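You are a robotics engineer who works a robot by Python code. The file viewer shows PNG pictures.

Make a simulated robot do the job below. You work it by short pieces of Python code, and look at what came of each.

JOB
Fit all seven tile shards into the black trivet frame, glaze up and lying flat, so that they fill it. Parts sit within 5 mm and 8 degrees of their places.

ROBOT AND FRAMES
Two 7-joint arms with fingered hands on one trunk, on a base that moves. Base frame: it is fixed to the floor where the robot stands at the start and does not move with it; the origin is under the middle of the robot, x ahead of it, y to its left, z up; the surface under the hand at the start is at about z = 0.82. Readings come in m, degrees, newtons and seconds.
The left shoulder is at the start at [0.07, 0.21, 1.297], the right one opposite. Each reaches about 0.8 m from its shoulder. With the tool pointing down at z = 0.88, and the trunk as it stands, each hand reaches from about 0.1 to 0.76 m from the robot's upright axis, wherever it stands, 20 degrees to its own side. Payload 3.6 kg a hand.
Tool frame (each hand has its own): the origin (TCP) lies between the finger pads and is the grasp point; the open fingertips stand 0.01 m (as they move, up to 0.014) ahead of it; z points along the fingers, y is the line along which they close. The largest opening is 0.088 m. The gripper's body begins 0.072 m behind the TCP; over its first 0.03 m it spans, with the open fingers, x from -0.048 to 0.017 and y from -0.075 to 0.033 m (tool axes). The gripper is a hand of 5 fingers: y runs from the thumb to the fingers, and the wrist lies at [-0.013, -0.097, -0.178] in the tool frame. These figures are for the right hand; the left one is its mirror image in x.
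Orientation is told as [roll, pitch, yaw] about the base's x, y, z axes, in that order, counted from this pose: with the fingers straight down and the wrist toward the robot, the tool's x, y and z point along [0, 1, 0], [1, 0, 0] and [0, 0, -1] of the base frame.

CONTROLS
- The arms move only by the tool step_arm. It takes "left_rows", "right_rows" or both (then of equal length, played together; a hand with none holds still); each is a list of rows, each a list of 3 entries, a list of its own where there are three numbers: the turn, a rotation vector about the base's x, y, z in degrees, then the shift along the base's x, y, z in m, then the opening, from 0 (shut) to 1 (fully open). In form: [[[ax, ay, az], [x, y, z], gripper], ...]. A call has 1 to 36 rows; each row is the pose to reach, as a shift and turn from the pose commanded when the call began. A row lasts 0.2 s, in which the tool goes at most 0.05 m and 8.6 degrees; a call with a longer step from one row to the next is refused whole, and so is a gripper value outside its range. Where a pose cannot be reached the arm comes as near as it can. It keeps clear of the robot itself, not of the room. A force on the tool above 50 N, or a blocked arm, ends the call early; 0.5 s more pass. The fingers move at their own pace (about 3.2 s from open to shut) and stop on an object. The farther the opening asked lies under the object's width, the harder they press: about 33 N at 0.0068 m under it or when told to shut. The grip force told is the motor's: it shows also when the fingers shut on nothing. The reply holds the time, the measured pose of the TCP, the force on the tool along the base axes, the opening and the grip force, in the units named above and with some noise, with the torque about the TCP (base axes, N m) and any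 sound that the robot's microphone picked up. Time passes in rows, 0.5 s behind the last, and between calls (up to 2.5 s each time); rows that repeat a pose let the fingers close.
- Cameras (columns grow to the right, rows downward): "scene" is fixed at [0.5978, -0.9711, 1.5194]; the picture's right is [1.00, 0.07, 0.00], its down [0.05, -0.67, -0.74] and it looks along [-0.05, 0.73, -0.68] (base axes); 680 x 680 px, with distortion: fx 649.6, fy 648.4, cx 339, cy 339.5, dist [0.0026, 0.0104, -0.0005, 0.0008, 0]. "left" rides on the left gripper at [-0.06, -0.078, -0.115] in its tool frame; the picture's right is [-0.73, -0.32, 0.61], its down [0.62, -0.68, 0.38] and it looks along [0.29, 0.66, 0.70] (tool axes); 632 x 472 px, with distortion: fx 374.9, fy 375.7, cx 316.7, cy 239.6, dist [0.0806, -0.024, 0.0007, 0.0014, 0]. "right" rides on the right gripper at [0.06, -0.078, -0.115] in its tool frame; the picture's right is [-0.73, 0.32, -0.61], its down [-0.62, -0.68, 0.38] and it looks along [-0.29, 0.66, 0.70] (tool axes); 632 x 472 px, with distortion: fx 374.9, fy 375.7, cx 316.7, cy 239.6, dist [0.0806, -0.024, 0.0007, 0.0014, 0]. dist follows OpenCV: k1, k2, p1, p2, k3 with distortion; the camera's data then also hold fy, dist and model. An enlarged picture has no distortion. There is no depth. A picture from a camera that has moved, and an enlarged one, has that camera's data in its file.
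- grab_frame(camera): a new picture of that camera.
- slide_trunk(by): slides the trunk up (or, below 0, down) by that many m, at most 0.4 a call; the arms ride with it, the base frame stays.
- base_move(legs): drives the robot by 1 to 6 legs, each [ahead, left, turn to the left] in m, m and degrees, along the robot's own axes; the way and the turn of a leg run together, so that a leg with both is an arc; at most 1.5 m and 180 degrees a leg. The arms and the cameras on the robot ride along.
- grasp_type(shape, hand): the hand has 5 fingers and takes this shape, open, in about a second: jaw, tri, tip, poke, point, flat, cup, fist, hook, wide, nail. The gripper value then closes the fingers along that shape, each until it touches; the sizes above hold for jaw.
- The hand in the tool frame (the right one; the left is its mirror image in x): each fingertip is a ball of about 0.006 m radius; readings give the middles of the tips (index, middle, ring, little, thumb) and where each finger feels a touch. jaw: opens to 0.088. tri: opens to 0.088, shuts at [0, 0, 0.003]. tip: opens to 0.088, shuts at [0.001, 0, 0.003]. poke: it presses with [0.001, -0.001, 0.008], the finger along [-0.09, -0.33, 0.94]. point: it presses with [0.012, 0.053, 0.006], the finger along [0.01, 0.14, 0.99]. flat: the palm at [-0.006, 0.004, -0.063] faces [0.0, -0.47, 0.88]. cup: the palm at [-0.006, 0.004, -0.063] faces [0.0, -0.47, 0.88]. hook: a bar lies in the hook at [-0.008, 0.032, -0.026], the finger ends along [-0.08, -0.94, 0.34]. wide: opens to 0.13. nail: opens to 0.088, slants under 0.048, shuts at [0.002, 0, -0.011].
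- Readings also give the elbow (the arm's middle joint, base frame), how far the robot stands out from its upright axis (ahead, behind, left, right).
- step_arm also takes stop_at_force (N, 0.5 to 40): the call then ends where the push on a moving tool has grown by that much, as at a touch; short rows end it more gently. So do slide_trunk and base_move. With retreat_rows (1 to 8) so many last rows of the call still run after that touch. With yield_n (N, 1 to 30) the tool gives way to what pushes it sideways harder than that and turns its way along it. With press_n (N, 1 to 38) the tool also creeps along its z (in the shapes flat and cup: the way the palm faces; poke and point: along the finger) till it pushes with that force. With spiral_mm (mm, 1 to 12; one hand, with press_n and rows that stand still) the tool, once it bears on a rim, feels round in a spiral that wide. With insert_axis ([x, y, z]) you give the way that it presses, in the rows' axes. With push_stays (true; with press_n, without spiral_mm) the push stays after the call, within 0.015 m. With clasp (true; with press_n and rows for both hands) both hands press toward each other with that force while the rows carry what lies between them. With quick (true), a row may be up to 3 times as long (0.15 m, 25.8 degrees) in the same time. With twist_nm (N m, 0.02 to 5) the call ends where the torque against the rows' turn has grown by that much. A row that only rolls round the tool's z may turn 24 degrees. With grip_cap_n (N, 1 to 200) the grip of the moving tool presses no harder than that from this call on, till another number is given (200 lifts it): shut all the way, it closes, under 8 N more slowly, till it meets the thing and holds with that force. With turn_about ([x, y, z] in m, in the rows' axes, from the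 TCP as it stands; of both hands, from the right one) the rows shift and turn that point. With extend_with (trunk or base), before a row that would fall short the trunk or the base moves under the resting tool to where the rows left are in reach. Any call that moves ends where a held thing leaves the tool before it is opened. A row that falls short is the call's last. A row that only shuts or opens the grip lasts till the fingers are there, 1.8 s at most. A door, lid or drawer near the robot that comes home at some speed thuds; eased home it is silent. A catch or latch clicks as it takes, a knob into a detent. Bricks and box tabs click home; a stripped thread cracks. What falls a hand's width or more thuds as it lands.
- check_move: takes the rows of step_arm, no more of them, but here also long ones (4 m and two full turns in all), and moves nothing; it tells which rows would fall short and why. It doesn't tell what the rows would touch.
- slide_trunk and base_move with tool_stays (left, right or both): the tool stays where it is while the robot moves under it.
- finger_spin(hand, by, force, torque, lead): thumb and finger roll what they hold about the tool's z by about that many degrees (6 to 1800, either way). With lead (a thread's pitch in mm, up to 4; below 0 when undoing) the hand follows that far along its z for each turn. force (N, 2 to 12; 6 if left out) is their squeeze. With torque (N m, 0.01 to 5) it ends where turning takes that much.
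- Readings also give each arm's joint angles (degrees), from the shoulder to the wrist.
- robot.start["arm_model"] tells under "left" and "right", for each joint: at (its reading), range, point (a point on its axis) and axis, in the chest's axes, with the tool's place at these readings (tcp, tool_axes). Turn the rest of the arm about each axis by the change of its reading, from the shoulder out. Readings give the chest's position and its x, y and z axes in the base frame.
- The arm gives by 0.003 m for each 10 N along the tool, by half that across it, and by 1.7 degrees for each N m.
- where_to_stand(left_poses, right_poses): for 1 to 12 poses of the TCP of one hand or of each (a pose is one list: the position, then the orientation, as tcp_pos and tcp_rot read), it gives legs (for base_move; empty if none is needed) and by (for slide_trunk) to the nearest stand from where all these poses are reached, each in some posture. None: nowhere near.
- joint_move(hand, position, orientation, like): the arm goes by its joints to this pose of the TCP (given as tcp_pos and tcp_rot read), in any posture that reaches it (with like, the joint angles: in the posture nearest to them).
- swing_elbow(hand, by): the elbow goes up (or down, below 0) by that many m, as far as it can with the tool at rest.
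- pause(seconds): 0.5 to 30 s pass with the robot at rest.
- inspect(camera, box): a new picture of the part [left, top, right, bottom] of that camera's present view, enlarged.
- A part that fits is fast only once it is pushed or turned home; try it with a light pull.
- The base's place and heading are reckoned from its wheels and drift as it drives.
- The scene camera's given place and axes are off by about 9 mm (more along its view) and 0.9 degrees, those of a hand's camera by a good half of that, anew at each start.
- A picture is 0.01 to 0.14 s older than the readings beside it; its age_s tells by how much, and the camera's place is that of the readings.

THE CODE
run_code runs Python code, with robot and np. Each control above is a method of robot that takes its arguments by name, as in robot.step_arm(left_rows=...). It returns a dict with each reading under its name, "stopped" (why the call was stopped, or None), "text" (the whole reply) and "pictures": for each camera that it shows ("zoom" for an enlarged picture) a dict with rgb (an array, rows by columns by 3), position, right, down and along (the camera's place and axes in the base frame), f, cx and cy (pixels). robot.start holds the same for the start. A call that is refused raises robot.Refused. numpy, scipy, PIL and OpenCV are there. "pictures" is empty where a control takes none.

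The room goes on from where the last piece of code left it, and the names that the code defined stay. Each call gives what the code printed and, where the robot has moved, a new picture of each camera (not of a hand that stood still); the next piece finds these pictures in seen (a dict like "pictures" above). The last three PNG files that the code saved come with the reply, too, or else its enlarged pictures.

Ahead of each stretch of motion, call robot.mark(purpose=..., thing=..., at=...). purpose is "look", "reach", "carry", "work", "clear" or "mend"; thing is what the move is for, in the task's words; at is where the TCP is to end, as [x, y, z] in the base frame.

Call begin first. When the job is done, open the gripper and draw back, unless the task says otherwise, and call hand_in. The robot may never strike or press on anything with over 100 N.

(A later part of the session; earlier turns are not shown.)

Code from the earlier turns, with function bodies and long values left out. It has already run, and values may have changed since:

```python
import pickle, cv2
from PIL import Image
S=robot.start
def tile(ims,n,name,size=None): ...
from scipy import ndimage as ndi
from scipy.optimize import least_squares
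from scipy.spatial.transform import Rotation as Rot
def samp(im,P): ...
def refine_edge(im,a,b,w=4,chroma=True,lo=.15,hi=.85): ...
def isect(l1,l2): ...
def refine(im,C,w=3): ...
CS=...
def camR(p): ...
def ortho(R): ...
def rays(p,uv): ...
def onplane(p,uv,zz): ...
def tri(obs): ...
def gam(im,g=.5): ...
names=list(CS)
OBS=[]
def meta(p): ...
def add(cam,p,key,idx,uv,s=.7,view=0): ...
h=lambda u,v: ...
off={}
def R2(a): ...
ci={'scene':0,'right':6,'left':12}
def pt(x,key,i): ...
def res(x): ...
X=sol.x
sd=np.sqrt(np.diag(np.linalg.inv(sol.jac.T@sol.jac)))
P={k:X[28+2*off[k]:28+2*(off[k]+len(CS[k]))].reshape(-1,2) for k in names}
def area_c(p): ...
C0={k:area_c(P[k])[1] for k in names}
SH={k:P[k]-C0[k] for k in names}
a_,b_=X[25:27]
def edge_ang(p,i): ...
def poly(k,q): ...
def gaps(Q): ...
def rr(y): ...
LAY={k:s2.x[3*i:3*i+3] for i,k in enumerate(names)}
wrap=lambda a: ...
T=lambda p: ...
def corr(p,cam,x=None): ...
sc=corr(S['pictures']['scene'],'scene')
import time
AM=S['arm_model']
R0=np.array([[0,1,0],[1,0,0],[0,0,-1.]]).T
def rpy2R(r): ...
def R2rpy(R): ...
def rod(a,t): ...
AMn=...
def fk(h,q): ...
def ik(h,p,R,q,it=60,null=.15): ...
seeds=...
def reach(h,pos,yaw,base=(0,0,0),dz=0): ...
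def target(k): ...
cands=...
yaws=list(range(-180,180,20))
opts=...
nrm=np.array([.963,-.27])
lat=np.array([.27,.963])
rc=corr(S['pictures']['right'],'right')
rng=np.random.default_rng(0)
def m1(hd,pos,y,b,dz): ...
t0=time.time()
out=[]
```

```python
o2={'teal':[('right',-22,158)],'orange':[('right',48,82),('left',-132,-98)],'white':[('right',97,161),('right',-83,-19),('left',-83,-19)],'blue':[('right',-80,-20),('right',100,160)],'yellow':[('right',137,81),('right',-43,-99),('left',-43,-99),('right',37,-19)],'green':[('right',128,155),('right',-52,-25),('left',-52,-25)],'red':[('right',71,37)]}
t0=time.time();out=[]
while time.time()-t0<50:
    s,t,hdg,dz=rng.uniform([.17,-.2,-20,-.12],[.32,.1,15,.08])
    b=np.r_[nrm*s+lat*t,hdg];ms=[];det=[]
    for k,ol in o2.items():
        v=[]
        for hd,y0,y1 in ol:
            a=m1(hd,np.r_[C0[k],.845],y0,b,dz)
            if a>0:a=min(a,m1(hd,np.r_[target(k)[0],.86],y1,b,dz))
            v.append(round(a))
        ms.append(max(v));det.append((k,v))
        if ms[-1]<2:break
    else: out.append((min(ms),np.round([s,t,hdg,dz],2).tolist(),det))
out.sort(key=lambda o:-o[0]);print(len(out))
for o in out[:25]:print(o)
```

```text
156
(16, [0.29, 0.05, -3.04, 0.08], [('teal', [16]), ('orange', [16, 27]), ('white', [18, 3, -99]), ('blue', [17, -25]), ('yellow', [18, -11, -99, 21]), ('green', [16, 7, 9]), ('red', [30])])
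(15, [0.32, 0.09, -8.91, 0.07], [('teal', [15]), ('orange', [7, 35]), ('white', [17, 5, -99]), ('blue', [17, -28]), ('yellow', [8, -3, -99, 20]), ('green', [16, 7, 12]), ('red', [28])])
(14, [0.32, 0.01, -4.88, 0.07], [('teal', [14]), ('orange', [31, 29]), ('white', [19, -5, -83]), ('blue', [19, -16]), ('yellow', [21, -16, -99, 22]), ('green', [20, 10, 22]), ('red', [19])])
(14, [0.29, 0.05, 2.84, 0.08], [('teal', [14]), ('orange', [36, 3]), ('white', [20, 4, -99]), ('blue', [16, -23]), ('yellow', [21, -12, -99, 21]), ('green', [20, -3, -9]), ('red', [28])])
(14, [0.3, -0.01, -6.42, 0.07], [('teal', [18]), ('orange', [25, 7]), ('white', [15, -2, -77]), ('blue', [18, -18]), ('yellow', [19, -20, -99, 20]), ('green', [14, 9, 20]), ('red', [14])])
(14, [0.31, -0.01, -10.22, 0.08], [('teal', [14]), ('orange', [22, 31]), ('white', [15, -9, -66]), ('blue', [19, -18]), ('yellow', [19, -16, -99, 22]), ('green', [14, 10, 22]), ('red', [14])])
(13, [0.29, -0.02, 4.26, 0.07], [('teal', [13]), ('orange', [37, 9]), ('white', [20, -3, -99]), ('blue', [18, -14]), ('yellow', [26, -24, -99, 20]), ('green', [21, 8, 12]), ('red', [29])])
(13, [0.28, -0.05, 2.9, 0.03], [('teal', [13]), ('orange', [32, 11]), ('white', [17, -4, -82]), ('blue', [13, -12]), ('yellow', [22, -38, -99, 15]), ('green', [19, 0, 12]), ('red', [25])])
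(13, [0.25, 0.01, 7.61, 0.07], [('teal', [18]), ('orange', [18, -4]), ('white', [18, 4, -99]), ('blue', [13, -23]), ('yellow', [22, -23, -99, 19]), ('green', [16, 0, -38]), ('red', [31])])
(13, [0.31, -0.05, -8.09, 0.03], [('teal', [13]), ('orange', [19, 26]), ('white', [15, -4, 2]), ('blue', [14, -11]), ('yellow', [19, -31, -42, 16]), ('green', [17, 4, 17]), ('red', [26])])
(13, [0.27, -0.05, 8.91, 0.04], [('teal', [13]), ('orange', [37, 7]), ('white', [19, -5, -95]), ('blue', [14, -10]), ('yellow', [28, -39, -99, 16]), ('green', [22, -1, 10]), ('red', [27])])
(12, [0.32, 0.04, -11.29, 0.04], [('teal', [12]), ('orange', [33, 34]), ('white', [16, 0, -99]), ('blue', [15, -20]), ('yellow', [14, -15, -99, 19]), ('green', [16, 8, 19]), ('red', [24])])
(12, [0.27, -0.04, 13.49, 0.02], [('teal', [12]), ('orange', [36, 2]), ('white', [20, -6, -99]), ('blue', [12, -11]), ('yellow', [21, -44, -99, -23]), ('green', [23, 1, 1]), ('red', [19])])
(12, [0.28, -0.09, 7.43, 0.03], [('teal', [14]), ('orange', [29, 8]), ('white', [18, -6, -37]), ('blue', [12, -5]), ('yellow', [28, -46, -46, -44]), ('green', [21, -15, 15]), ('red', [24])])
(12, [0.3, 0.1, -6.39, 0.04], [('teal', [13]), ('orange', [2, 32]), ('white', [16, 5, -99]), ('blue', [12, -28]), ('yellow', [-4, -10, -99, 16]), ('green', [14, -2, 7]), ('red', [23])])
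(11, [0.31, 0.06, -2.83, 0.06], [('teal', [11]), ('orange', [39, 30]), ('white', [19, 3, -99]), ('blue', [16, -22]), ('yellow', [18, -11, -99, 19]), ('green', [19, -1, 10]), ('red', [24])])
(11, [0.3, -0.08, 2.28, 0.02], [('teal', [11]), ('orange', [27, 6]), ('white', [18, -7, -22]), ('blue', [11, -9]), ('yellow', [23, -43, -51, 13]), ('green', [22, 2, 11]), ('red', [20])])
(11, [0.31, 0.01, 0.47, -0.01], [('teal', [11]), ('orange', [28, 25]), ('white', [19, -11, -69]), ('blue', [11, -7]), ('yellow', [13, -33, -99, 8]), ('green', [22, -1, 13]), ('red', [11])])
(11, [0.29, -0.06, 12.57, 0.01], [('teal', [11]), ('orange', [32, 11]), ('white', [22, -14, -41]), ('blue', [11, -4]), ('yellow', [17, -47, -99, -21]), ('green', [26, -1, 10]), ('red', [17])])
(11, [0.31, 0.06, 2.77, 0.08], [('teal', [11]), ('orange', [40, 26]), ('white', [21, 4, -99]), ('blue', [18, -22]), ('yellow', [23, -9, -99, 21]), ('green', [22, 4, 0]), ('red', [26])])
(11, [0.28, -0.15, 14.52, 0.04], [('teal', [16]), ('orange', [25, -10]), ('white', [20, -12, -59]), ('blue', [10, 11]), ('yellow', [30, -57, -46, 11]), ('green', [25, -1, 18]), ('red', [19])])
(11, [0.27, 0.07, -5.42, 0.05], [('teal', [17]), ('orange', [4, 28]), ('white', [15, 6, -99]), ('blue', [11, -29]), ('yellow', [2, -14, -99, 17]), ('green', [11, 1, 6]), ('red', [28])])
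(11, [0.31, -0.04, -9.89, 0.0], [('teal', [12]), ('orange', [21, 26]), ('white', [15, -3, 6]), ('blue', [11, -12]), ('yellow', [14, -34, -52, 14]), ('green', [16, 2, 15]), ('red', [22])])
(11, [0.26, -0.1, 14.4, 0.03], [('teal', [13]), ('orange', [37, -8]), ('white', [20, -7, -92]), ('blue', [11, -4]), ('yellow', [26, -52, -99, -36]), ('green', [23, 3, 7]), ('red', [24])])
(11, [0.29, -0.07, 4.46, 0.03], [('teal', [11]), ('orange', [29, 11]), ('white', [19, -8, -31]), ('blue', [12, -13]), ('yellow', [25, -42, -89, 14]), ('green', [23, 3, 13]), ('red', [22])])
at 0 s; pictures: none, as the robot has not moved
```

```python
seq=[('blue',-80,-20),('teal',-18,162),('yellow',137,81),('orange',45,79),('white',97,161),('green',128,155),('red',71,37)]
p0=np.array(S['right_tcp_pos']);l0=np.array(S['left_tcp_pos'])
park=np.array([.22,.36,1.12])
print(robot.check_move(left_rows=[[[0,0,0],list(park-l0),1]])['text'])
def chk(offs,sub):
    W=[]
    for k,y0,y1 in sub:
        a=C0[k];b=target(k)[0]
        W+=[(np.r_[a,.90],y0),(np.r_[a,.84],y0),(np.r_[a,.88],y0),(np.r_[(a+b)/2,.9],(y0+y1)/2),(np.r_[b,.88],y1),(np.r_[b,.85],y1),(np.r_[b,.9],y1)]
    rows=[[[0,0,0],[0,0,0],1]]+[[[0,0,float(y)],list(p-offs-p0),1] for p,y in W]
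    r=robot.check_move(right_rows=rows,left_rows=[[[0,0,0],list(park-l0),1]]*len(rows))
    print([s[0] for s in sub],r['text'])
for offs in ([.265,-.09,.06],):
    for sub in (seq[:2],seq[1:3],seq[2:4],seq[3:6],seq[5:]): chk(np.array(offs),sub)
print(onplane(sc,[(250,268),(40,222)],0))
for k,y0,y1 in seq:
    for pos,y in ((C0[k],y0),(target(k)[0],y1)):
        q,e,m=reach('right',np.r_[pos,.845],y,(.265,-.09,0),.06)
        if q is not None: print(k,y,np.round(q),round(m),fk('right',q)[2][3]+[.265,-.09,1.357])
```

```text
left hand would fall short: row 1 (row 1: joint 4 at its end (1 is at the shoulder); short by 0.278 m and 0.0 degrees; the last pose is in reach with the trunk moved by -0.2 m; with extend_with the robot looks for a place from which the rows are in reach)
left fingertips at the last pose, as now bent (base frame): [[0.267, 0.357, 1.119], [0.268, 0.371, 1.118], [0.268, 0.385, 1.121], [0.266, 0.398, 1.137], [0.168, 0.362, 1.12]]
['blue', 'teal'] left hand would fall short: row 1, 2, 3, 4, 5, 6, 7, 8, 9, 10, 11, 12, 13, 14, 15 (row 1: joint 4 at its end (1 is at the shoulder); short by 0.278 m and 0.0 degrees; the last pose is in reach with the trunk moved by -0.2 m; with extend_with the robot looks for a place from which the rows are in reach)
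right hand would fall short: row 8 (row 8: joint 3, 6 at its end (1 is at the shoulder); short by 0.021 m and 1.0 degrees; another posture of the arm reaches the last pose; with extend_with the robot looks for a place from which the rows are in reach)
left fingertips at the last pose, as now bent (base frame): [[0.267, 0.357, 1.119], [0.268, 0.371, 1.118], [0.268, 0.385, 1.121], [0.266, 0.398, 1.137], [0.168, 0.362, 1.12]]
right fingertips at the last pose, as now bent (base frame): [[0.276, -0.01, 0.839], [0.279, 0.003, 0.838], [0.283, 0.017, 0.841], [0.289, 0.029, 0.857], [0.371, -0.036, 0.84]]
['teal', 'yellow'] left hand would fall short: row 1, 2, 3, 4, 5, 6, 7, 8, 9, 10, 11, 12, 13, 14, 15 (row 1: joint 4 at its end (1 is at the shoulder); short by 0.278 m and 0.0 degrees; the last pose is in reach with the trunk moved by -0.2 m; with extend_with the robot looks for a place from which the rows are in reach)
right hand would fall short: row 2, 3, 4, 5, 6, 7, 8, 9, 10, 11, 12, 13, 14, 15 (row 2: joint 1, 2 at its end (1 is at the shoulder); short by 0.233 m and 7.0 degrees; another posture of the arm reaches the last pose; with extend_with the robot looks for a place from which the rows are in reach)
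left fingertips at the last pose, as now bent (base frame): [[0.267, 0.357, 1.119], [0.268, 0.371, 1.118], [0.268, 0.385, 1.121], [0.266, 0.398, 1.137], [0.168, 0.362, 1.12]]
right fingertips at the last pose, as now bent (base frame): [[0.287, -0.068, 0.839], [0.301, -0.069, 0.838], [0.314, -0.071, 0.841], [0.327, -0.076, 0.857], [0.276, -0.167, 0.84]]
['yellow', 'orange'] left hand would fall short: row 1, 2, 3, 4, 5, 6, 7, 8, 9, 10, 11, 12, 13, 14, 15 (row 1: joint 4 at its end (1 is at the shoulder); short by 0.278 m and 0.0 degrees; the last pose is in reach with the trunk moved by -0.2 m; with extend_with the robot looks for a place from which the rows are in reach)
right hand would fall short: row 9, 10, 11 (row 9: joint 5, 7 at its end (1 is at the shoulder); short by 0.033 m and 5.0 degrees; another posture of the arm reaches the last pose; with extend_with the robot looks for a place from which the rows are in reach)
left fingertips at the last pose, as now bent (base frame): [[0.267, 0.357, 1.119], [0.268, 0.371, 1.118], [0.268, 0.385, 1.121], [0.266, 0.398, 1.137], [0.168, 0.362, 1.12]]
right fingertips at the last pose, as now bent (base frame): [[0.379, 0.006, 0.839], [0.393, 0.004, 0.838], [0.407, 0.001, 0.841], [0.419, -0.003, 0.857], [0.365, -0.093, 0.84]]
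['orange', 'white', 'green'] left hand would fall short: row 1, 2, 3, 4, 5, 6, 7, 8, 9, 10, 11, 12, 13, 14, 15, 16, 17, 18, 19, 20, 21, 22 (row 1: joint 4 at its end (1 is at the shoulder); short by 0.278 m and 0.0 degrees; the last pose is in reach with the trunk moved by -0.2 m; with extend_with the robot looks for a place from which the rows are in reach)
right hand would fall short: row 2, 3, 4, 5, 6, 7, 8, 9, 10, 11, 12, 13, 14, 15, 16, 17, 18, 19, 20, 21, 22 (row 2: joint 1, 2 at its end (1 is at the shoulder); short by 0.266 m and 19.0 degrees; another posture of the arm reaches the last pose; with extend_with the robot looks for a place from which the rows are in reach)
left fingertips at the last pose, as now bent (base frame): [[0.267, 0.357, 1.119], [0.268, 0.371, 1.118], [0.268, 0.385, 1.121], [0.266, 0.398, 1.137], [0.168, 0.362, 1.12]]
right fingertips at the last pose, as now bent (base frame): [[0.244, -0.039, 0.839], [0.25, -0.026, 0.838], [0.255, -0.013, 0.841], [0.263, -0.002, 0.857], [0.336, -0.076, 0.84]]
['green', 'red'] left hand would fall short: row 1, 2, 3, 4, 5, 6, 7, 8, 9, 10, 11, 12, 13, 14, 15 (row 1: joint 4 at its end (1 is at the shoulder); short by 0.278 m and 0.0 degrees; the last pose is in reach with the trunk moved by -0.2 m; with extend_with the robot looks for a place from which the rows are in reach)
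right hand would fall short: row 13, 14, 15 (row 13: joint 5 at its end (1 is at the shoulder); short by 0.009 m and 2.0 degrees; another posture of the arm reaches the last pose; with extend_with the robot looks for a place from which the rows are in reach)
left fingertips at the last pose, as now bent (base frame): [[0.267, 0.357, 1.119], [0.268, 0.371, 1.118], [0.268, 0.385, 1.121], [0.266, 0.398, 1.137], [0.168, 0.362, 1.12]]
right fingertips at the last pose, as now bent (base frame): [[0.361, -0.047, 0.839], [0.371, -0.058, 0.838], [0.379, -0.069, 0.841], [0.385, -0.081, 0.857], [0.285, -0.111, 0.84]]
[[ 0.1005  1.1198  0.    ]
 [-0.8751  1.3888  0.    ]]
blue -80 [ 21.   3.  48.  68. -38. -55.  44.] 26 [ 0.4595 -0.3347  1.0794]
blue -20 [-22.   7. -22. 110. -30. -62.  51.] 19 [ 0.2437 -0.3235  1.0634]
teal -18 [ 33.  -0. -54.  55.  -9. -62.  73.] 19 [ 0.5152 -0.2753  1.1109]
teal 162 [  62.   13. -116.   73.  -67.   61.   67.] 20 [ 0.5966 -0.3402  1.2053]
yellow 137 [  44.   74. -104.   80.  -61.   60.   28.] 21 [ 0.4051 -0.5859  1.2738]
yellow 81 [ 39.  53. -98. 108.  52. -22. -19.] 36 [ 0.4595 -0.5264  1.194 ]
orange 45 [ 40.   9. -85.  73.  21. -42.  36.] 32 [ 0.5315 -0.3179  1.1236]
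orange 79 [ 46.  36. -95.  92.  64. -27. -22.] 52 [ 0.5196 -0.4565  1.171 ]
white 97 [  50.   61. -100.   70.  -43.   50.   58.] 31 [ 0.461  -0.5542  1.2439]
white 161 [  65.   20. -118.   68.  -61.   64.   55.] 17 [ 0.596  -0.3792  1.2207]
green 128 [  62.   24. -111.   47.  -47.   64.   55.] 17 [ 0.5839 -0.4005  1.2122]
green 155 [  60.   23. -114.   86.  -75.   55.   76.] 26 [ 0.5793 -0.3959  1.2018]
red 71 [ 26.  71. -87. 106.  90. -13. -59.] 38 [ 0.3915 -0.5782  1.2427]
red 37 [ 14.  43. -71. 110.   3. -44.  43.] 34 [ 0.4004 -0.4868  1.1234]
at 0 s; pictures: scene
```

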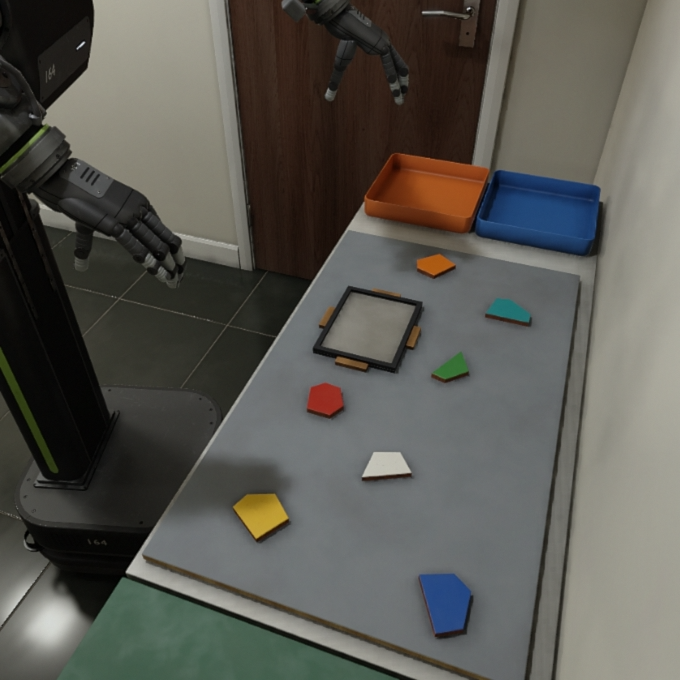

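```python
short=lambda r:' / '.join(l for l in r['text'].split('\n') if 'fingertips' not in l)
for pk,y in (([.36,.45,1.13],10),([.4,.40,1.14],0),([.33,.5,1.12],20),([.45,.35,1.16],0)):
    print(pk,short(robot.check_move(left_rows=[[[0,0,y/2],list((np.array(pk)-l0)/2+[.04,0,0]),1],[[0,0,y],list(np.array(pk)-l0),1]])))
park=np.array([.45,.38,1.14])
def chk(offs,sub,pre=[]):
    W=list(pre)
    for k,y0,y1 in sub:
        a=C0[k];b=target(k)[0]
        W+=[(np.r_[a,.88],y0),(np.r_[a,.84],y0),(np.r_[a,.87],y0),(np.r_[b,.88],y1),(np.r_[b,.85],y1),(np.r_[b,.88],y1)]
    rows=[[[0,0,float(y)],list(p-offs-p0),1] for p,y in W]
    r=robot.check_move(right_rows=rows,left_rows=[[[0,0,0],list(park-l0),1]]*len(rows))
    print(offs,[s[0] for s in sub],short(r))
for offs in ([.265,-.09,.06],[.28,-.06,.06],[.25,-.06,.03]):
    offs=np.array(offs)
    chk(offs,seq[:5])
    chk(offs,seq[3:],[(np.r_[.7,-.5,.9],-30)])
```

```text
[0.36, 0.45, 1.13] every row is in reach
[0.4, 0.4, 1.14] every row is in reach
[0.33, 0.5, 1.12] every row is in reach
[0.45, 0.35, 1.16] every row is in reach
[ 0.265 -0.09   0.06 ] ['blue', 'teal', 'yellow', 'orange', 'white'] every row is in reach
[ 0.265 -0.09   0.06 ] ['orange', 'white', 'green', 'red'] every row is in reach
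[ 0.28 -0.06  0.06] ['blue', 'teal', 'yellow', 'orange', 'white'] every row is in reach
[ 0.28 -0.06  0.06] ['orange', 'white', 'green', 'red'] every row is in reach
[ 0.25 -0.06  0.03] ['blue', 'teal', 'yellow', 'orange', 'white'] right hand would fall short: row 19, 20, 21 (row 19: joint 5, 7 at its end (1 is at the shoulder); short by 0.012 m and 2.0 degrees; another posture of the arm reaches the last pose; with extend_with the robot looks for a place from which the rows are in reach)
[ 0.25 -0.06  0.03] ['orange', 'white', 'green', 'red'] every row is in reach
at 0 s; pictures: scene
```

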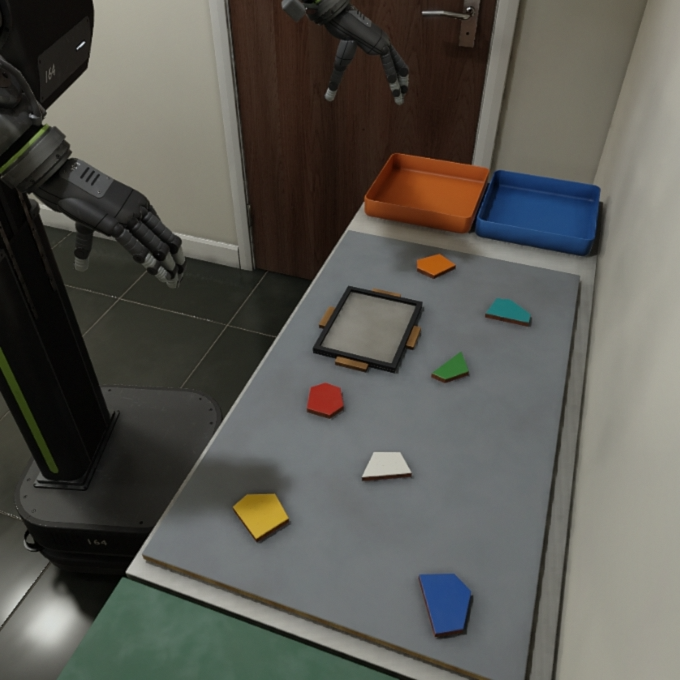

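```python
ST={'r':S};LOG=[]
def upd(r,show=True):
    ST['r']=r;LOG.append({a:b for a,b in r.items() if a!='pictures'})
    if show: print('\n'.join(l for l in r['text'].split('\n') if not l.startswith('left_') and not l.startswith('stands') and not l.startswith('chest axes')), '| stopped:',r['stopped'])
    return r
def cur(hd='right'): r=ST['r'];return np.array(r[hd+'_tcp_pos']),rpy2R(r[hd+'_tcp_rot'])
def bez(Pc,t):
    Q=np.array(Pc,float)
    while len(Q)>1: Q=Q[:-1]*(1-t)+Q[1:]*t
    return Q[0]
ease=lambda t:.5-.5*np.cos(np.pi*t)
pk=np.array([.33,.29,1.06]);n=20
rows=[[[0,0,float(-70*ease(i/n))],list(bez([l0,[.52,.2,1.12],pk],ease(i/n))-l0),1] for i in range(1,n+1)]
c=robot.check_move(left_rows=rows);print(short(c))
if 'every row' in c['text']:
    robot.mark(purpose='clear',thing='trivet frame',at=list(pk))
    r=upd(robot.step_arm(left_rows=rows),False);print(r['left_tcp_pos'],r['left_tcp_rot'],r['left_elbow'],r['stopped'])
    if not r['stopped']:
        robot.mark(purpose='reach',thing='blue tile shard',at=[.617,-.537,1.2])
        r=upd(robot.base_move(legs=[[.265,-.09,0]]))
        r=upd(robot.slide_trunk(by=float(1.357-r['chest position'][2])))
        r=upd(robot.grasp_type(shape='tri',hand='right'))
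```

```text
every row is in reach
[0.3276, 0.2915, 1.0616] [0.0, -0.2, -69.9] [0.0495, 0.5175, 1.2888] None
time: 8.0
right_tcp_pos: [0.6287, -0.5356, 1.143]
right_tcp_rot: [0.1, 0.2, 0.2]
right_contact_force: [-0.8, 1.0, 0.5]
right_wrist_torque: [-0.01, -0.02, 0.04]
right_grip_width: 0.0877
right_grip_force: 0.1
right_shape: jaw
right_fingertips: [[0.0053, 0.0483, 0.0018], [-0.0086, 0.0495, 0.0035], [-0.0231, 0.0493, 0.0], [-0.0352, 0.048, -0.0165], [-0.0004, -0.051, 0.0004]]
right_joint angles: [5.8, 145.6, -47.4, 129.0, 27.1, 6.9, 97.1]
right_elbow: [0.3411, -0.49, 1.539]
trunk travel left (down, up): [-0.833, 0.107]
robot x, y, heading: [0.2719, -0.0896, 0.1]
chest position: [0.2773, -0.0898, 1.2973] | stopped: None
time: 9.4
right_tcp_pos: [0.6283, -0.5367, 1.2046]
right_tcp_rot: [0.0, 0.1, 0.2]
right_contact_force: [-0.6, -1.2, 0.3]
right_wrist_torque: [0.04, -0.02, 0.01]
right_grip_width: 0.0877
right_grip_force: 0.1
right_shape: jaw
right_fingertips: [[0.0053, 0.0483, 0.0018], [-0.0086, 0.0495, 0.0035], [-0.0231, 0.0493, 0.0], [-0.0352, 0.048, -0.0165], [-0.0004, -0.051, 0.0004]]
right_joint angles: [5.8, 145.6, -47.5, 128.9, 27.2, 6.9, 97.0]
right_elbow: [0.3421, -0.4917, 1.5966]
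trunk travel left (down, up): [-0.892, 0.048]
robot x, y, heading: [0.2719, -0.0896, 0.1]
chest position: [0.2749, -0.0884, 1.357] | stopped: None
time: 10.3
right_tcp_pos: [0.6282, -0.5364, 1.205]
right_tcp_rot: [0.1, 0.1, 0.2]
right_contact_force: [-0.7, 0.1, 0.5]
right_wrist_torque: [0.03, 0.03, -0.03]
right_grip_width: 0.0865
right_grip_force: 0.1
right_shape: tri
right_fingertips: [[0.0073, 0.0499, 0.0017], [-0.0076, 0.0497, 0.0038], [-0.0214, -0.0066, -0.0419], [-0.031, -0.007, -0.0461], [-0.0004, -0.051, 0.0004]]
right_joint angles: [5.8, 145.6, -47.5, 128.9, 27.2, 6.9, 97.0]
right_elbow: [0.3404, -0.4921, 1.5977]
trunk travel left (down, up): [-0.892, 0.048]
robot x, y, heading: [0.2719, -0.0896, 0.1]
chest position: [0.2748, -0.0882, 1.357] | stopped: None
at 10 s; pictures: scene, right, left
```

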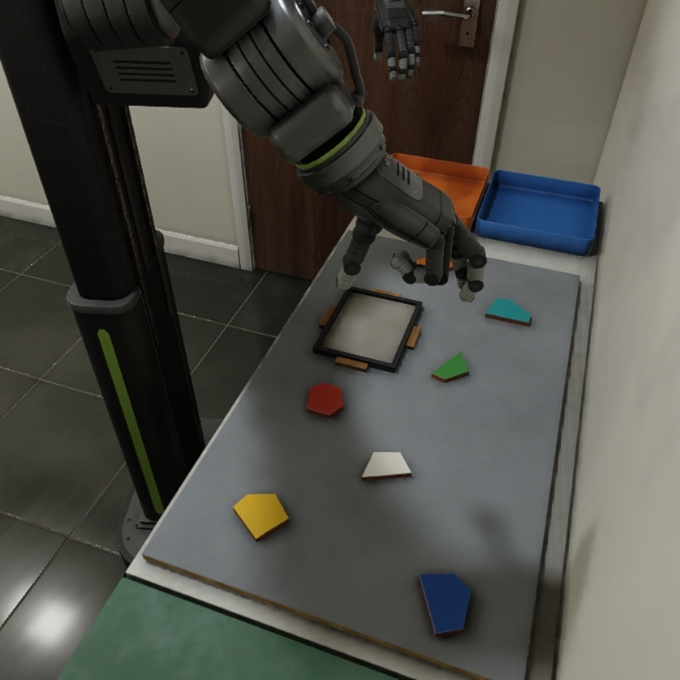

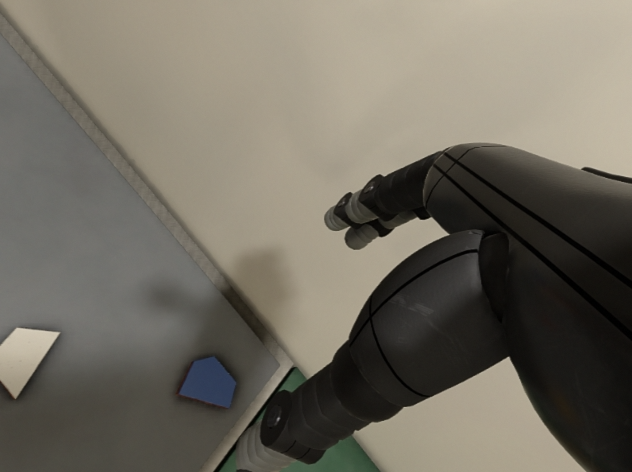

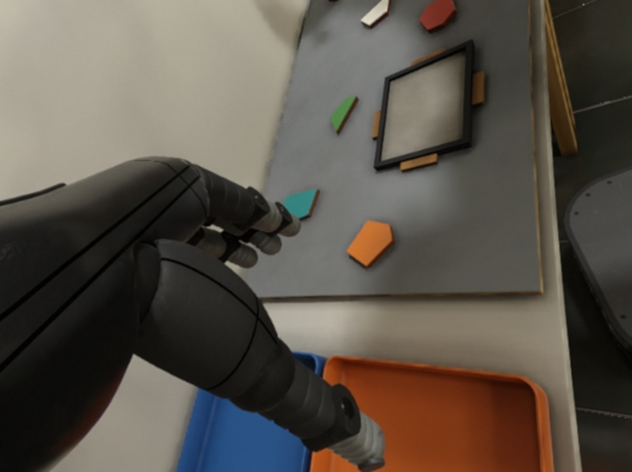

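```python
def proj(p,W):
    q=(np.atleast_2d(W)-p['position'])@ortho(camR(p))
    if 'dist' in p:
        K=np.array([[p['f'],0,p['cx']],[0,p['fy'],p['cy']],[0,0,1]])
        return cv2.projectPoints(q,np.zeros(3),np.zeros(3),K,np.array(p['dist']))[0][:,0]
    return q[:,:2]/q[:,2:]*p['f']+[p['cx'],p['cy']]
def zoom_on(cam,pc,W,m=12):
    uv=proj(pc,W);H,Wd=pc['rgb'].shape[:2]
    lo=np.maximum(uv.min(0)-m,0);hi=np.minimum(uv.max(0)+m,[Wd,H]);c=(lo+hi)/2
    s=min(1,max((hi-lo)[0]/Wd,(hi-lo)[1]/H,1/6));hs=np.array([Wd,H])*s/2;c=np.clip(c,hs,np.array([Wd,H])-hs)
    return robot.inspect(camera=cam,box=[int(round(v)) for v in np.r_[c-hs,c+hs]])['pictures']['zoom']
def lab(im): return cv2.cvtColor(im.astype(np.float32)/255,cv2.COLOR_RGB2Lab)
def mask(im,k):
    hsv=cv2.cvtColor(cv2.GaussianBlur(im,(0,0),.8).astype(np.float32)/255,cv2.COLOR_RGB2HSV);H,Sa,V=hsv[...,0],hsv[...,1],hsv[...,2]
    if k=='white': return (Sa<.25)&(V>.66)
    h0,dh,s0,v0={'orange':(29,7,.68,.42),'teal':(178,18,.35,.15),'green':(112,25,.33,.15),'red':(4,8,.55,.25),'yellow':(44,8,.6,.3),'blue':(219,14,.4,.15)}[k]
    return (abs(wrap(H-h0))<dh)&(Sa>s0)&(V>v0)
def edgepts(L,uv,w,M=None,n=24,lo=.08,hi=.92,wt=(1,1.5,1.5),gmin=1.2,only=None):
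    out=[];N=len(uv);c=uv.mean(0);H,Wd=L.shape[:2]
    for i in range(N):
        if only is not None and i not in only: continue
        a,b=uv[i],uv[(i+1)%N];d=(b-a)/np.linalg.norm(b-a);nn=np.array([d[1],-d[0]])
        if nn@((a+b)/2-c)<0: nn=-nn
        ss=np.arange(-w-2,w+2.01,.25);B=a+np.linspace(lo,hi,n)[:,None]*(b-a);Pp=B[:,None]+ss[None,:,None]*nn
        V=sum(samp(L,Pp+d*t) for t in (-1,0,1))/3*np.array(wt)
        G=np.linalg.norm(ndi.gaussian_filter1d(V,2.5,axis=1,order=1),axis=-1)*4
        for j in range(n):
            if not(3<B[j,0]<Wd-4 and 3<B[j,1]<H-4): continue
            g=G[j].copy();g[:8]=0;g[-8:]=0;m=g.argmax()
            if g[m]<gmin or m in(8,len(ss)-9): continue
            gg=G[j,m-5:m+6]**3;s=(gg*ss[m-5:m+6]).sum()/gg.sum();q=B[j]+s*nn
            if M is not None:
                at=lambda t:M[int(np.clip(round(q[1]+t*nn[1]),0,H-1)),int(np.clip(round(q[0]+t*nn[0]),0,Wd-1))]
                if not(at(-3) or at(-7) or at(-12)) or (at(4) and at(8)): continue
            out.append((i,q))
    return out
def shift_match(M,uv,r=60):
    T=np.zeros(M.shape,np.float32);cv2.fillPoly(T,[np.int32(np.round(uv))],1)
    A=np.pad(M.astype(np.float32),r);c=cv2.matchTemplate(A,T,cv2.TM_CCORR);c=cv2.GaussianBlur(c,(0,0),1.5);j=np.unravel_index(c.argmax(),c.shape);return np.array([j[1]-r,j[0]-r])
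def fit_lines(E,N,minn=6):
    Ls={}
    for i in range(N):
        q=np.array([e[1] for e in E if e[0]==i],np.float32)
        if len(q)<minn: continue
        vx,vy,x,y=cv2.fitLine(q,cv2.DIST_L1,0,.01,.01).ravel();ok=abs((q-[x,y])@[vy,-vx])<.8
        if ok.sum()<minn: continue
        q=q[ok];vx,vy,x,y=cv2.fitLine(q,cv2.DIST_L2,0,.01,.01).ravel();t=(q-[x,y])@[vx,vy]
        Ls[i]=np.array([x,y])+np.outer([t.min(),t.max()],[vx,vy])
    return Ls
def draw(p,polys=[],pts=[],segs=[]):
    im=gam(p['rgb'],.75).copy()
    for uv in polys: cv2.polylines(im,[np.int32(np.round(uv*16))],True,(255,0,255),1,cv2.LINE_AA,4)
    for uv in segs: cv2.polylines(im,[np.int32(np.round(uv*16))],False,(0,255,0),1,cv2.LINE_AA,4)
    for q in pts: cv2.circle(im,tuple(map(int,np.round(q*16))),20,(0,255,0),-1,cv2.LINE_AA,4)
    return im
LOBS=[];VIEWS={0:None};SHOW=[]
def W3(k): return np.c_[P[k],np.full(len(P[k]),X[18]+X[19])]
def obs_tile(cam,pic,k,view,w=7):
    zz=zoom_on(cam,corr(pic,cam),W3(k),18);uv=proj(corr(zz,cam),W3(k));M=mask(zz['rgb'],k)
    sh=shift_match(M,uv);Ls=fit_lines(edgepts(lab(zz['rgb']),uv+sh,w,M),len(uv))
    for i,s in Ls.items(): LOBS.append(dict(cam=cam,view=view,o=np.array(zz['position']),R=ortho(camR(zz)),f=zz['f'],key=k,idx=i,rays=rays(zz,s),s=.6))
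    SHOW.append(draw(zz,[uv],segs=list(Ls.values())));print(cam,k,'shift',sh,'edges',list(Ls));return zz
for k in ('white','blue'): obs_tile('right',seen['right'],k,1)
for k in ('orange','green','red'): obs_tile('left',seen['left'],k,1)
FR=lambda key:np.array([pt(X,key,i) for i in range(4)])
zl1=zoom_on('left',corr(seen['left'],'left'),FR('ot'),14)
tile(SHOW,2,'a.png');SHOW=[]
Image.fromarray(gam(zl1['rgb'])).resize((1264,944),Image.BICUBIC).save('b.png')
for i in range(3): print(meta(robot.grab_frame(camera='right')['pictures']['right'])['position'],end=' ')
```

```text
right white shift [ 1 -5] edges [0, 1, 2, 3]
right blue shift [ 2 -8] edges [0, 1, 2, 3, 4]
left orange shift [-21 -24] edges [0, 1, 2, 3, 4]
left green shift [-19 -15] edges [0, 1, 2, 3]
left red shift [-27 -12] edges [0, 1, 2, 3, 4, 5]
[ 0.5498 -0.4754  1.3199] [ 0.5498 -0.4754  1.3199] [ 0.5498 -0.4754  1.3199]
at 10 s; pictures: a.png, b.png
```

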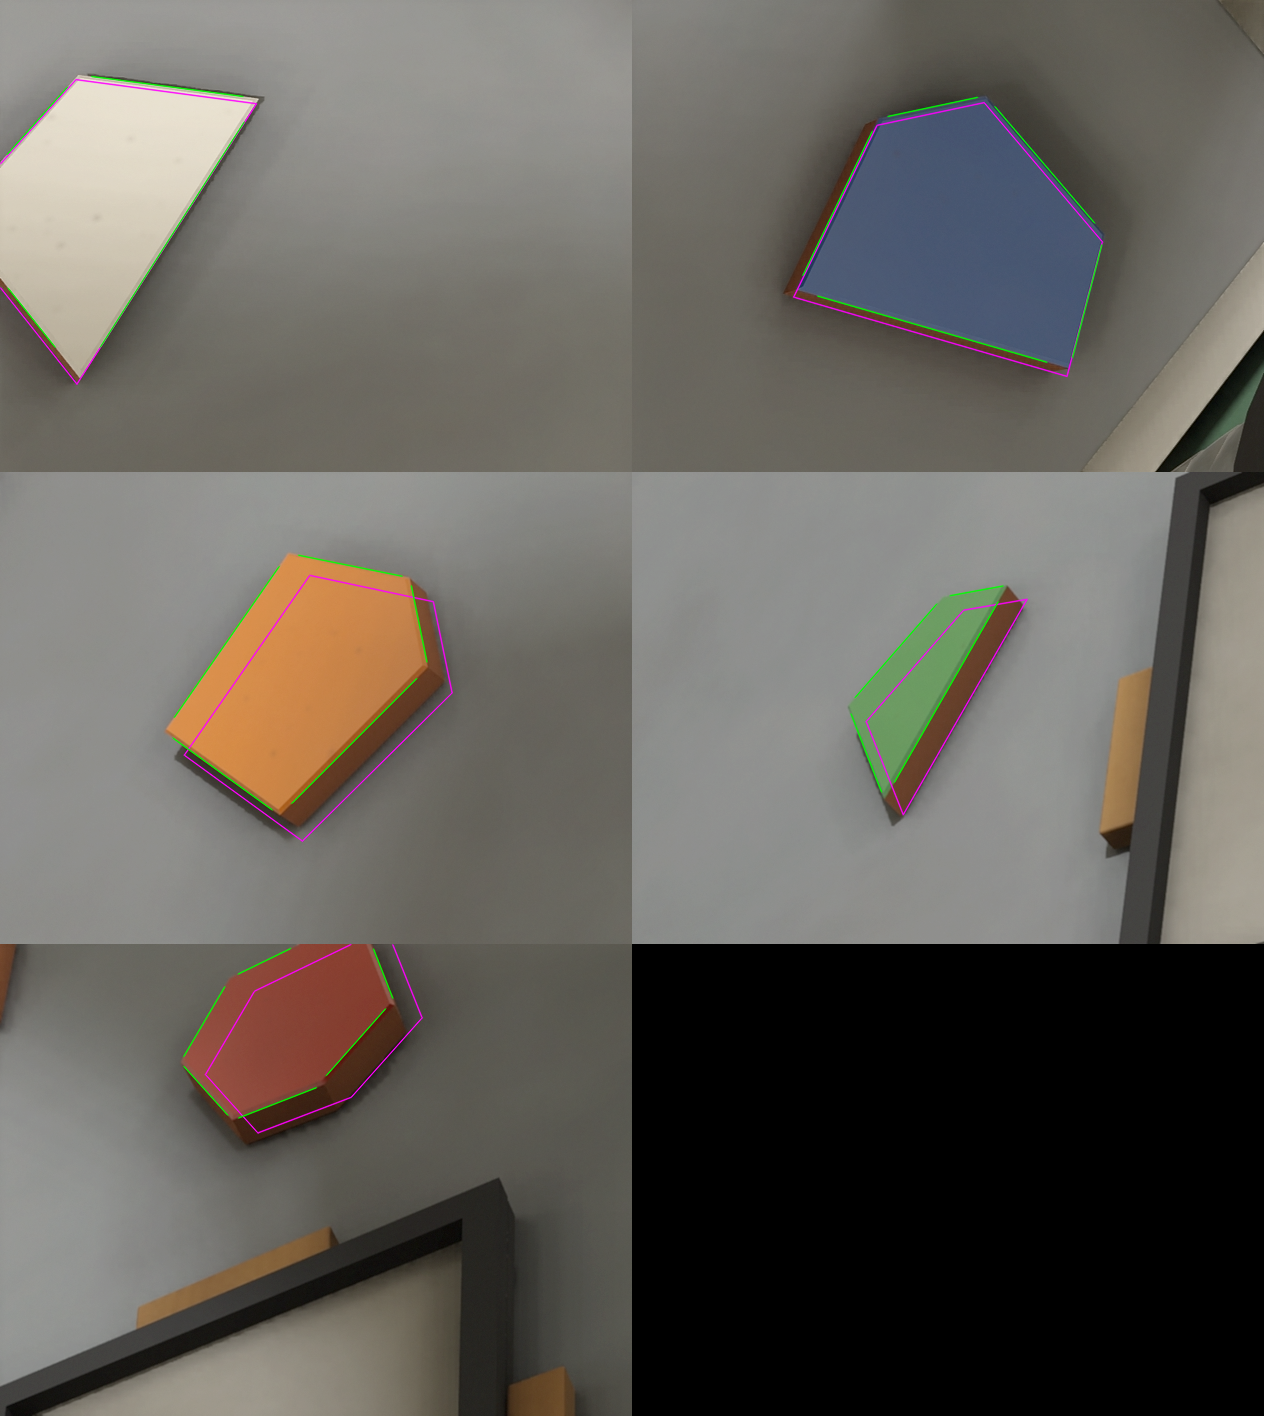

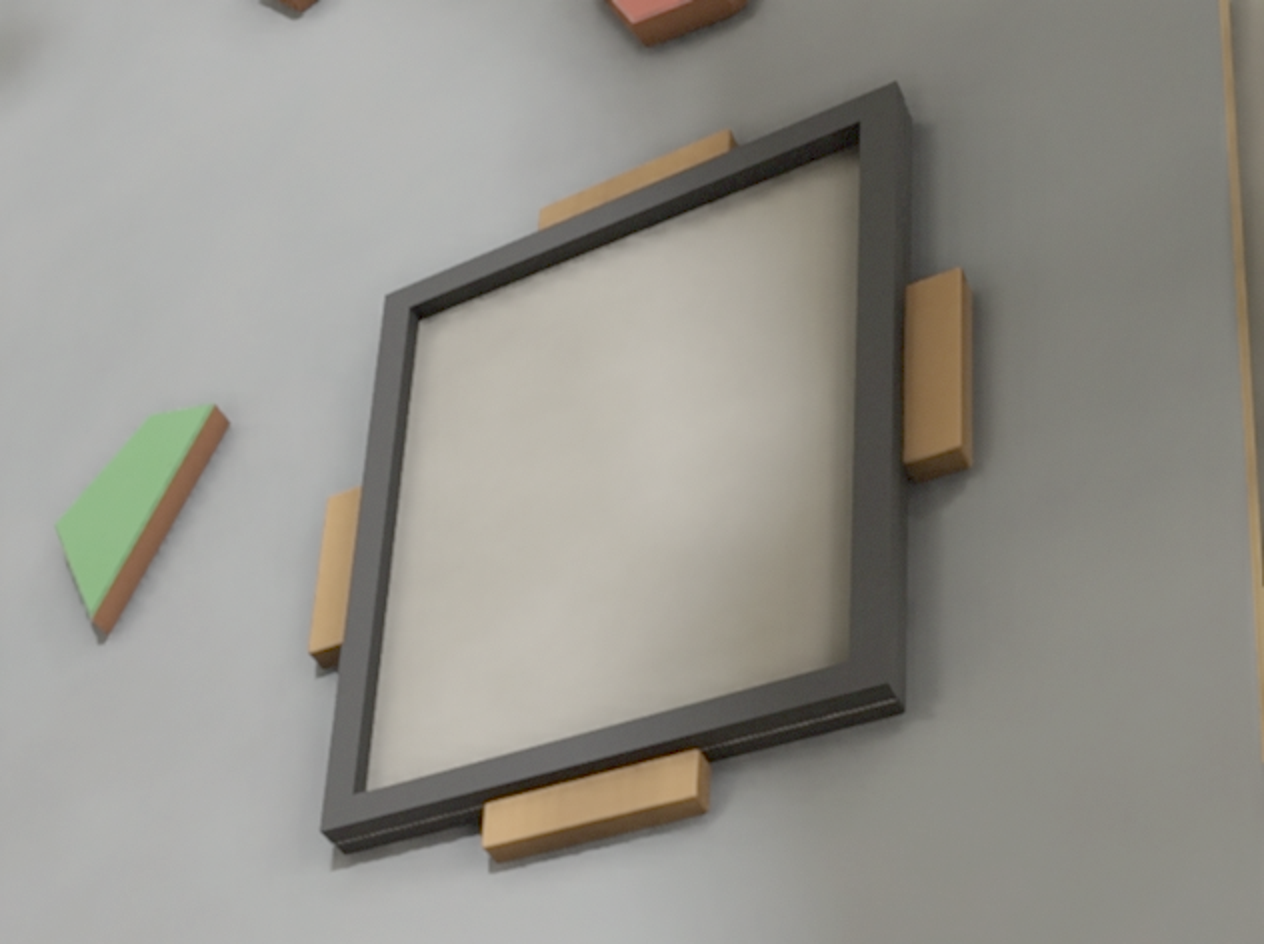

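```python
for key,l in {'it':{0:(849,660),1:(860,122),2:(411,307),3:(353,793)},'ot':{1:(896,81),2:(385,296),3:(321,831),0:(888,683)},'if':{2:(419,319)},'ob':{3:(345,853),0:(904,710)}}.items():
    for i,uv in l.items(): add('left',zl1,key,i,h(*uv),view=1)
NB=len(X);DV={};ODO=np.zeros(3)
def ba(extra=None):
    global X,P,DV,ODO,sd,C0,SH
    vs=sorted({(o['cam'],o['view']) for o in OBS+LOBS if o['cam']!='scene'});vi={v:NB+3+6*i for i,v in enumerate(vs)}
    def f(x):
        r=[];cache={}
        def cam(o):
            key=(o['cam'],o['view'])
            if key not in cache:
                j=ci[o['cam']];oo=o['o']+o['R']@x[j:j+3];R=o['R']@cv2.Rodrigues(x[j+3:j+6])[0]
                if key in vi:
                    d=x[vi[key]:vi[key]+6];oo=oo+d[:3];R=cv2.Rodrigues(d[3:])[0]@R
                    if key[1]==0: Rz=rod([0,0,1],x[NB+2]);oo=Rz@oo+np.r_[x[NB:NB+2],0];R=Rz@R
                cache[key]=(oo,R)
            return cache[key]
        for o in OBS:
            oo,R=cam(o);q=(pt(x,o['key'],o['idx'])-oo)@R;r+=list((q[:2]/q[2]-o['xy'])*o['f']/o['s'])
        for o in LOBS:
            oo,R=cam(o);kk=o['key'].replace('_b','');N=len(CS[kk]) if kk in CS else 4
            l=np.cross((pt(x,o['key'],o['idx'])-oo)@R,(pt(x,o['key'],(o['idx']+1)%N)-oo)@R);r+=list(o['rays']@l/np.hypot(l[0],l[1])*o['f']/o['s'])
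        r+=list(x[0:3]/[.005,.005,.009])+list(x[3:6]/np.radians(.6))
        for j in (6,12): r+=list(x[j:j+3]/.0035)+list(x[j+3:j+6]/np.radians(.35))
        r+=list(x[NB:NB+3]/[.004,.004,.005])
        for v,j in vi.items(): r+=list(x[j:j+3]/.001)+list(x[j+3:j+6]/np.radians(.17))
        if extra: r+=list(extra(x))
        return np.array(r)
    x0=np.r_[X,ODO,np.concatenate([DV.get(v,np.zeros(6)) for v in vs])]
    s=least_squares(f,x0,x_scale=.01,loss='soft_l1',f_scale=2,max_nfev=15)
    sd=np.sqrt(np.diag(np.linalg.inv(s.jac.T@s.jac)));X=s.x[:NB];ODO=s.x[NB:NB+3];DV={v:s.x[j:j+6] for v,j in vi.items()}
    P={k:X[28+2*off[k]:28+2*(off[k]+len(CS[k]))].reshape(-1,2) for k in names};C0={k:area_c(P[k])[1] for k in names};SH={k:P[k]-C0[k] for k in names}
    print('rms',np.sqrt((s.fun**2).mean()).round(2),abs(s.fun).max().round(1),'odo',ODO)
    for c,j in ci.items(): print(c,X[j:j+3],np.degrees(X[j+3:j+6]),sd[j:j+3])
    print(X[18:28],np.degrees(X[24]));print(sd[18:28])
    for v in vs: print(v,(DV[v][:3]*1e3).round(1),np.degrees(DV[v][3:]).round(2))
ba()
def relay():
    global a_,b_,LAY
    a_,b_=X[25:27]
    def rr(y):
        g,w=gaps({k:y[3*i:3*i+3] for i,k in enumerate(names)});return np.r_[g-y[-2],w-y[-1]]*1e3
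    y0=np.r_[np.concatenate([LAY[k] for k in names]),.001,.001]
    s=least_squares(rr,y0);print('free gaps',s.x[-2:]*1e3,abs(s.fun).max())
    s=least_squares(lambda y:np.r_[rr(y),(y[-2]*.7-y[-1])*1e5],y0);print('used gaps',s.x[-2:]*1e3,abs(s.fun).max())
    LAY={k:s.x[3*i:3*i+3] for i,k in enumerate(names)}
relay()
for g in (1,.85,.75,.65,.55,.45,.35):
    print(g,robot.check_move(right_rows=[[[0,0,0],[0,0,0],g]])['text'].split('\n')[1])
```

```text
rms 0.73 5.7 odo [ 0.0022 -0.0001  0.0005]
scene [ 0.0035 -0.0074 -0.0062] [ 0.483   0.1577 -0.14  ] [0.0034 0.0032 0.0049]
right [-0.0018  0.0031  0.0033] [ 0.086  -0.0134  0.1001] [0.0026 0.0028 0.0026]
left [ 0.0022  0.0027 -0.0046] [0.1738 0.2529 0.2686] [0.0023 0.0021 0.0025]
[ 0.8327  0.0084  0.0113  0.0054  0.5966 -0.1713 -0.2717  0.0581  0.0763  0.0081] -15.569981467476941
[0.0034 0.0001 0.0001 0.0002 0.002  0.0022 0.003  0.0003 0.0004 0.0001]
('left', 0) [1.  0.  0.4] [ 0.   -0.08  0.01]
('left', 1) [-1.   2.4 -0.4] [ 0.1   0.02 -0.05]
('right', 0) [-0.4 -0.  -0. ] [-0.   -0.    0.03]
('right', 1) [ 0.2 -0.1 -0.3] [ 0.02 -0.01 -0.07]
free gaps [1.5266 0.3699] 0.39418098443914396
used gaps [1.0565 0.7395] 0.3981907169026693
1 right fingertips at the last pose, as now bent (base frame): [[0.675, -0.528, 1.202], [0.676, -0.542, 1.201], [0.62, -0.556, 1.246], [0.619, -0.566, 1.251], [0.576, -0.535, 1.203]]
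0.85 right fingertips at the last pose, as now bent (base frame): [[0.675, -0.528, 1.202], [0.676, -0.542, 1.201], [0.62, -0.556, 1.246], [0.619, -0.566, 1.251], [0.576, -0.535, 1.203]]
0.75 right fingertips at the last pose, as now bent (base frame): [[0.675, -0.528, 1.202], [0.676, -0.542, 1.201], [0.62, -0.556, 1.246], [0.619, -0.566, 1.251], [0.576, -0.535, 1.203]]
0.65 right fingertips at the last pose, as now bent (base frame): [[0.675, -0.528, 1.202], [0.676, -0.542, 1.201], [0.62, -0.556, 1.246], [0.619, -0.566, 1.251], [0.576, -0.535, 1.203]]
0.55 right fingertips at the last pose, as now bent (base frame): [[0.675, -0.528, 1.202], [0.676, -0.542, 1.201], [0.62, -0.556, 1.246], [0.619, -0.566, 1.251], [0.576, -0.535, 1.203]]
0.45 right fingertips at the last pose, as now bent (base frame): [[0.675, -0.528, 1.202], [0.676, -0.542, 1.201], [0.62, -0.556, 1.246], [0.619, -0.566, 1.251], [0.576, -0.535, 1.203]]
0.35 right fingertips at the last pose, as now bent (base frame): [[0.675, -0.528, 1.202], [0.676, -0.542, 1.201], [0.62, -0.556, 1.246], [0.619, -0.566, 1.251], [0.576, -0.535, 1.203]]
at 10 s; pictures: scene
```

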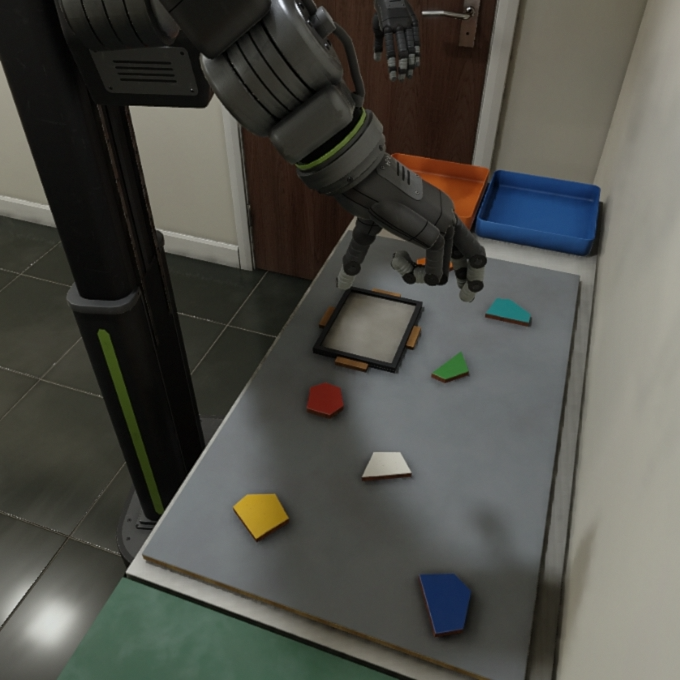

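```python
def grasp2d(k,i,j,s,dy=0):
    p=P[k];N=len(p);a=edge_ang(p,i);u=np.array([np.cos(a),np.sin(a)]);y=a-np.pi/2+np.radians(dy);n=np.array([np.cos(y),np.sin(y)])
    f=p[i]+u*s;t=isect((f,f-n),(p[j],p[(j+1)%N]))
    b=edge_ang(p,j)-np.pi/2;nj=np.array([np.cos(b),np.sin(b)]);cw=-nj@n
    tb=t-n*.006/cw;tc=tb-nj*.006;fb=f+n*.006
    w=np.linalg.norm(fb-tb)-.012
    info='L %.1f s %.1f | thumb at %.1f of %.1f, slope %.1f | com off %.1f | w %.1f yaw %.1f'%(np.linalg.norm(p[(i+1)%N]-p[i])*1e3,s*1e3,np.linalg.norm(tc-p[j])*1e3,np.linalg.norm(p[(j+1)%N]-p[j])*1e3,np.degrees(np.arccos(cw)),(C0[k]-f)@[-n[1],n[0]]*1e3,w*1e3,wrap(np.degrees(y)))
    return dict(c=(fb+tb)/2,yaw=wrap(np.degrees(y)),w=w,info=info)
GD={'blue':(1,4,.018),'teal':(2,0,.0118),'yellow':(0,2,.0125),'orange':(3,1,.021),'white':(3,1,.018),'green':(0,2,.041),'red':(5,2,.0122)}
for k,g in GD.items(): print(k,grasp2d(k,*g)['info'])
def RT(yaw,tilt=(0,0)): return rpy2R([0,0,yaw])@Rot.from_rotvec([tilt[0],tilt[1],0],degrees=True).as_matrix()
def split(R,near):
    zt=R.T@[0,0,-1.];ax=np.cross(zt,[0,0,1.]);s=np.linalg.norm(ax);tv=ax/max(s,1e-9)*np.arcsin(s)
    Ry=R@Rot.from_rotvec(-tv).as_matrix();return near+wrap(R2rpy(Ry)[2]-near),np.degrees(tv[:2])
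ST['g']=1.;ST['yaw']=0.
def mkrows(ctrl,yaw,tilt,g=None,vmax=.2,wmax=38,nmin=4,rot=(0,1),gr=(0,.7),hold=0):
    p,R=cur();y0,t0=split(R,ST['yaw']);g0=ST['g'];g=g0 if g is None else g
    Pc=[p]+[np.array(c,float) for c in ctrl];n=nmin
    sm=lambda t,ab:np.clip((t-ab[0])/(ab[1]-ab[0]),0,1)
    def trap(t,a=.22):
        v=1/(1-a);return np.where(t<a,v*t*t/2/a,np.where(t>1-a,1-v*(1-t)**2/2/a,v*(t-a/2)))
    while True:
        ts=np.arange(n+1)/n;ps=np.array([bez(Pc,float(trap(t,.3))) for t in ts]);e=trap(sm(ts,rot))
        ang=np.hypot(yaw-y0,np.linalg.norm(np.array(tilt)-t0))
        if np.linalg.norm(np.diff(ps,axis=0),axis=1).max()<=vmax*.2 and np.diff(e).max()*ang<=wmax*.2: break
        n+=1
    rows=[];prev=np.zeros(3)
    for i in range(1,n+1):
        rv=Rot.from_matrix(RT(y0+(yaw-y0)*e[i],t0+(np.array(tilt)-t0)*e[i])@R.T).as_rotvec(degrees=True)
        if np.linalg.norm(rv-prev)>90: rv=rv-360*rv/np.linalg.norm(rv)
        prev=rv;rows.append([rv.tolist(),(ps[i]-p).tolist(),float(g0+(g-g0)*sm(ts[i],gr))])
    ST['path']=ps
    return rows+[rows[-1]]*hold
def run(rows,show=True,check=True,**kw):
    if check:
        c=robot.check_move(right_rows=rows)
        if 'every row' not in c['text']: raise Exception(short(c))
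    y=ST['yaw']+rows[-1][0][2]
    r=upd(robot.step_arm(right_rows=rows,**kw),show);ST['g']=rows[-1][2];ST['yaw']=split(cur()[1],y)[0];return r
G=grasp2d('blue',*GD['blue'])
tg=np.r_[G['c'],X[18]+.06]
rows=mkrows([tg+[0,0,.08],tg],G['yaw'],(0,0),g=(G['w']+.013)/.088,hold=1);print(len(rows))
robot.mark(purpose='reach',thing='blue tile shard',at=[*G['c'],X[18]+.012])
r=run(rows)
```

```text
blue L 30.6 s 18.0 | thumb at 22.5 of 39.9, slope 7.8 | com off 3.5 | w 65.2 yaw -76.4
teal L 23.0 s 11.8 | thumb at 36.2 of 46.8, slope 12.6 | com off 9.2 | w 68.3 yaw -15.4
yellow L 23.6 s 12.5 | thumb at 24.8 of 46.4, slope 12.6 | com off -6.0 | w 58.6 yaw 143.4
orange L 43.3 s 21.0 | thumb at 12.7 of 36.0, slope 14.8 | com off 3.6 | w 58.6 yaw 40.4
white L 35.2 s 18.0 | thumb at 33.5 of 65.2, slope 6.5 | com off 1.2 | w 36.6 yaw 93.7
green L 70.7 s 41.0 | thumb at 28.3 of 41.1, slope 19.2 | com off -3.2 | w 31.5 yaw 137.7
red L 24.3 s 12.2 | thumb at 12.9 of 35.1, slope 4.6 | com off -1.7 | w 55.9 yaw 68.5
17
time: 14.7
right_tcp_pos: [0.6898, -0.6272, 0.8919]
right_tcp_rot: [-0.3, 0.0, -76.2]
right_contact_force: [0.5, 0.9, 0.0]
right_wrist_torque: [0.02, 0.02, 0.01]
right_grip_width: 0.0784
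right_grip_force: 0.1
right_shape: tri
right_fingertips: [[0.0072, 0.0448, 0.0031], [-0.0064, 0.0457, 0.0035], [-0.0212, -0.0055, -0.0465], [-0.0304, -0.0065, -0.0525], [0.0001, -0.0457, 0.0024]]
right_joint angles: [3.9, 57.0, -23.8, 84.1, 17.9, -71.6, 97.6]
right_elbow: [0.3832, -0.5511, 1.1812]
right joints allow a turn about the tool's z of: [10.0, -60.0]
trunk travel left (down, up): [-0.892, 0.048]
robot x, y, heading: [0.2719, -0.0896, 0.1]
chest position: [0.2752, -0.0885, 1.3566] | stopped: None
at 15 s; pictures: scene, right
```

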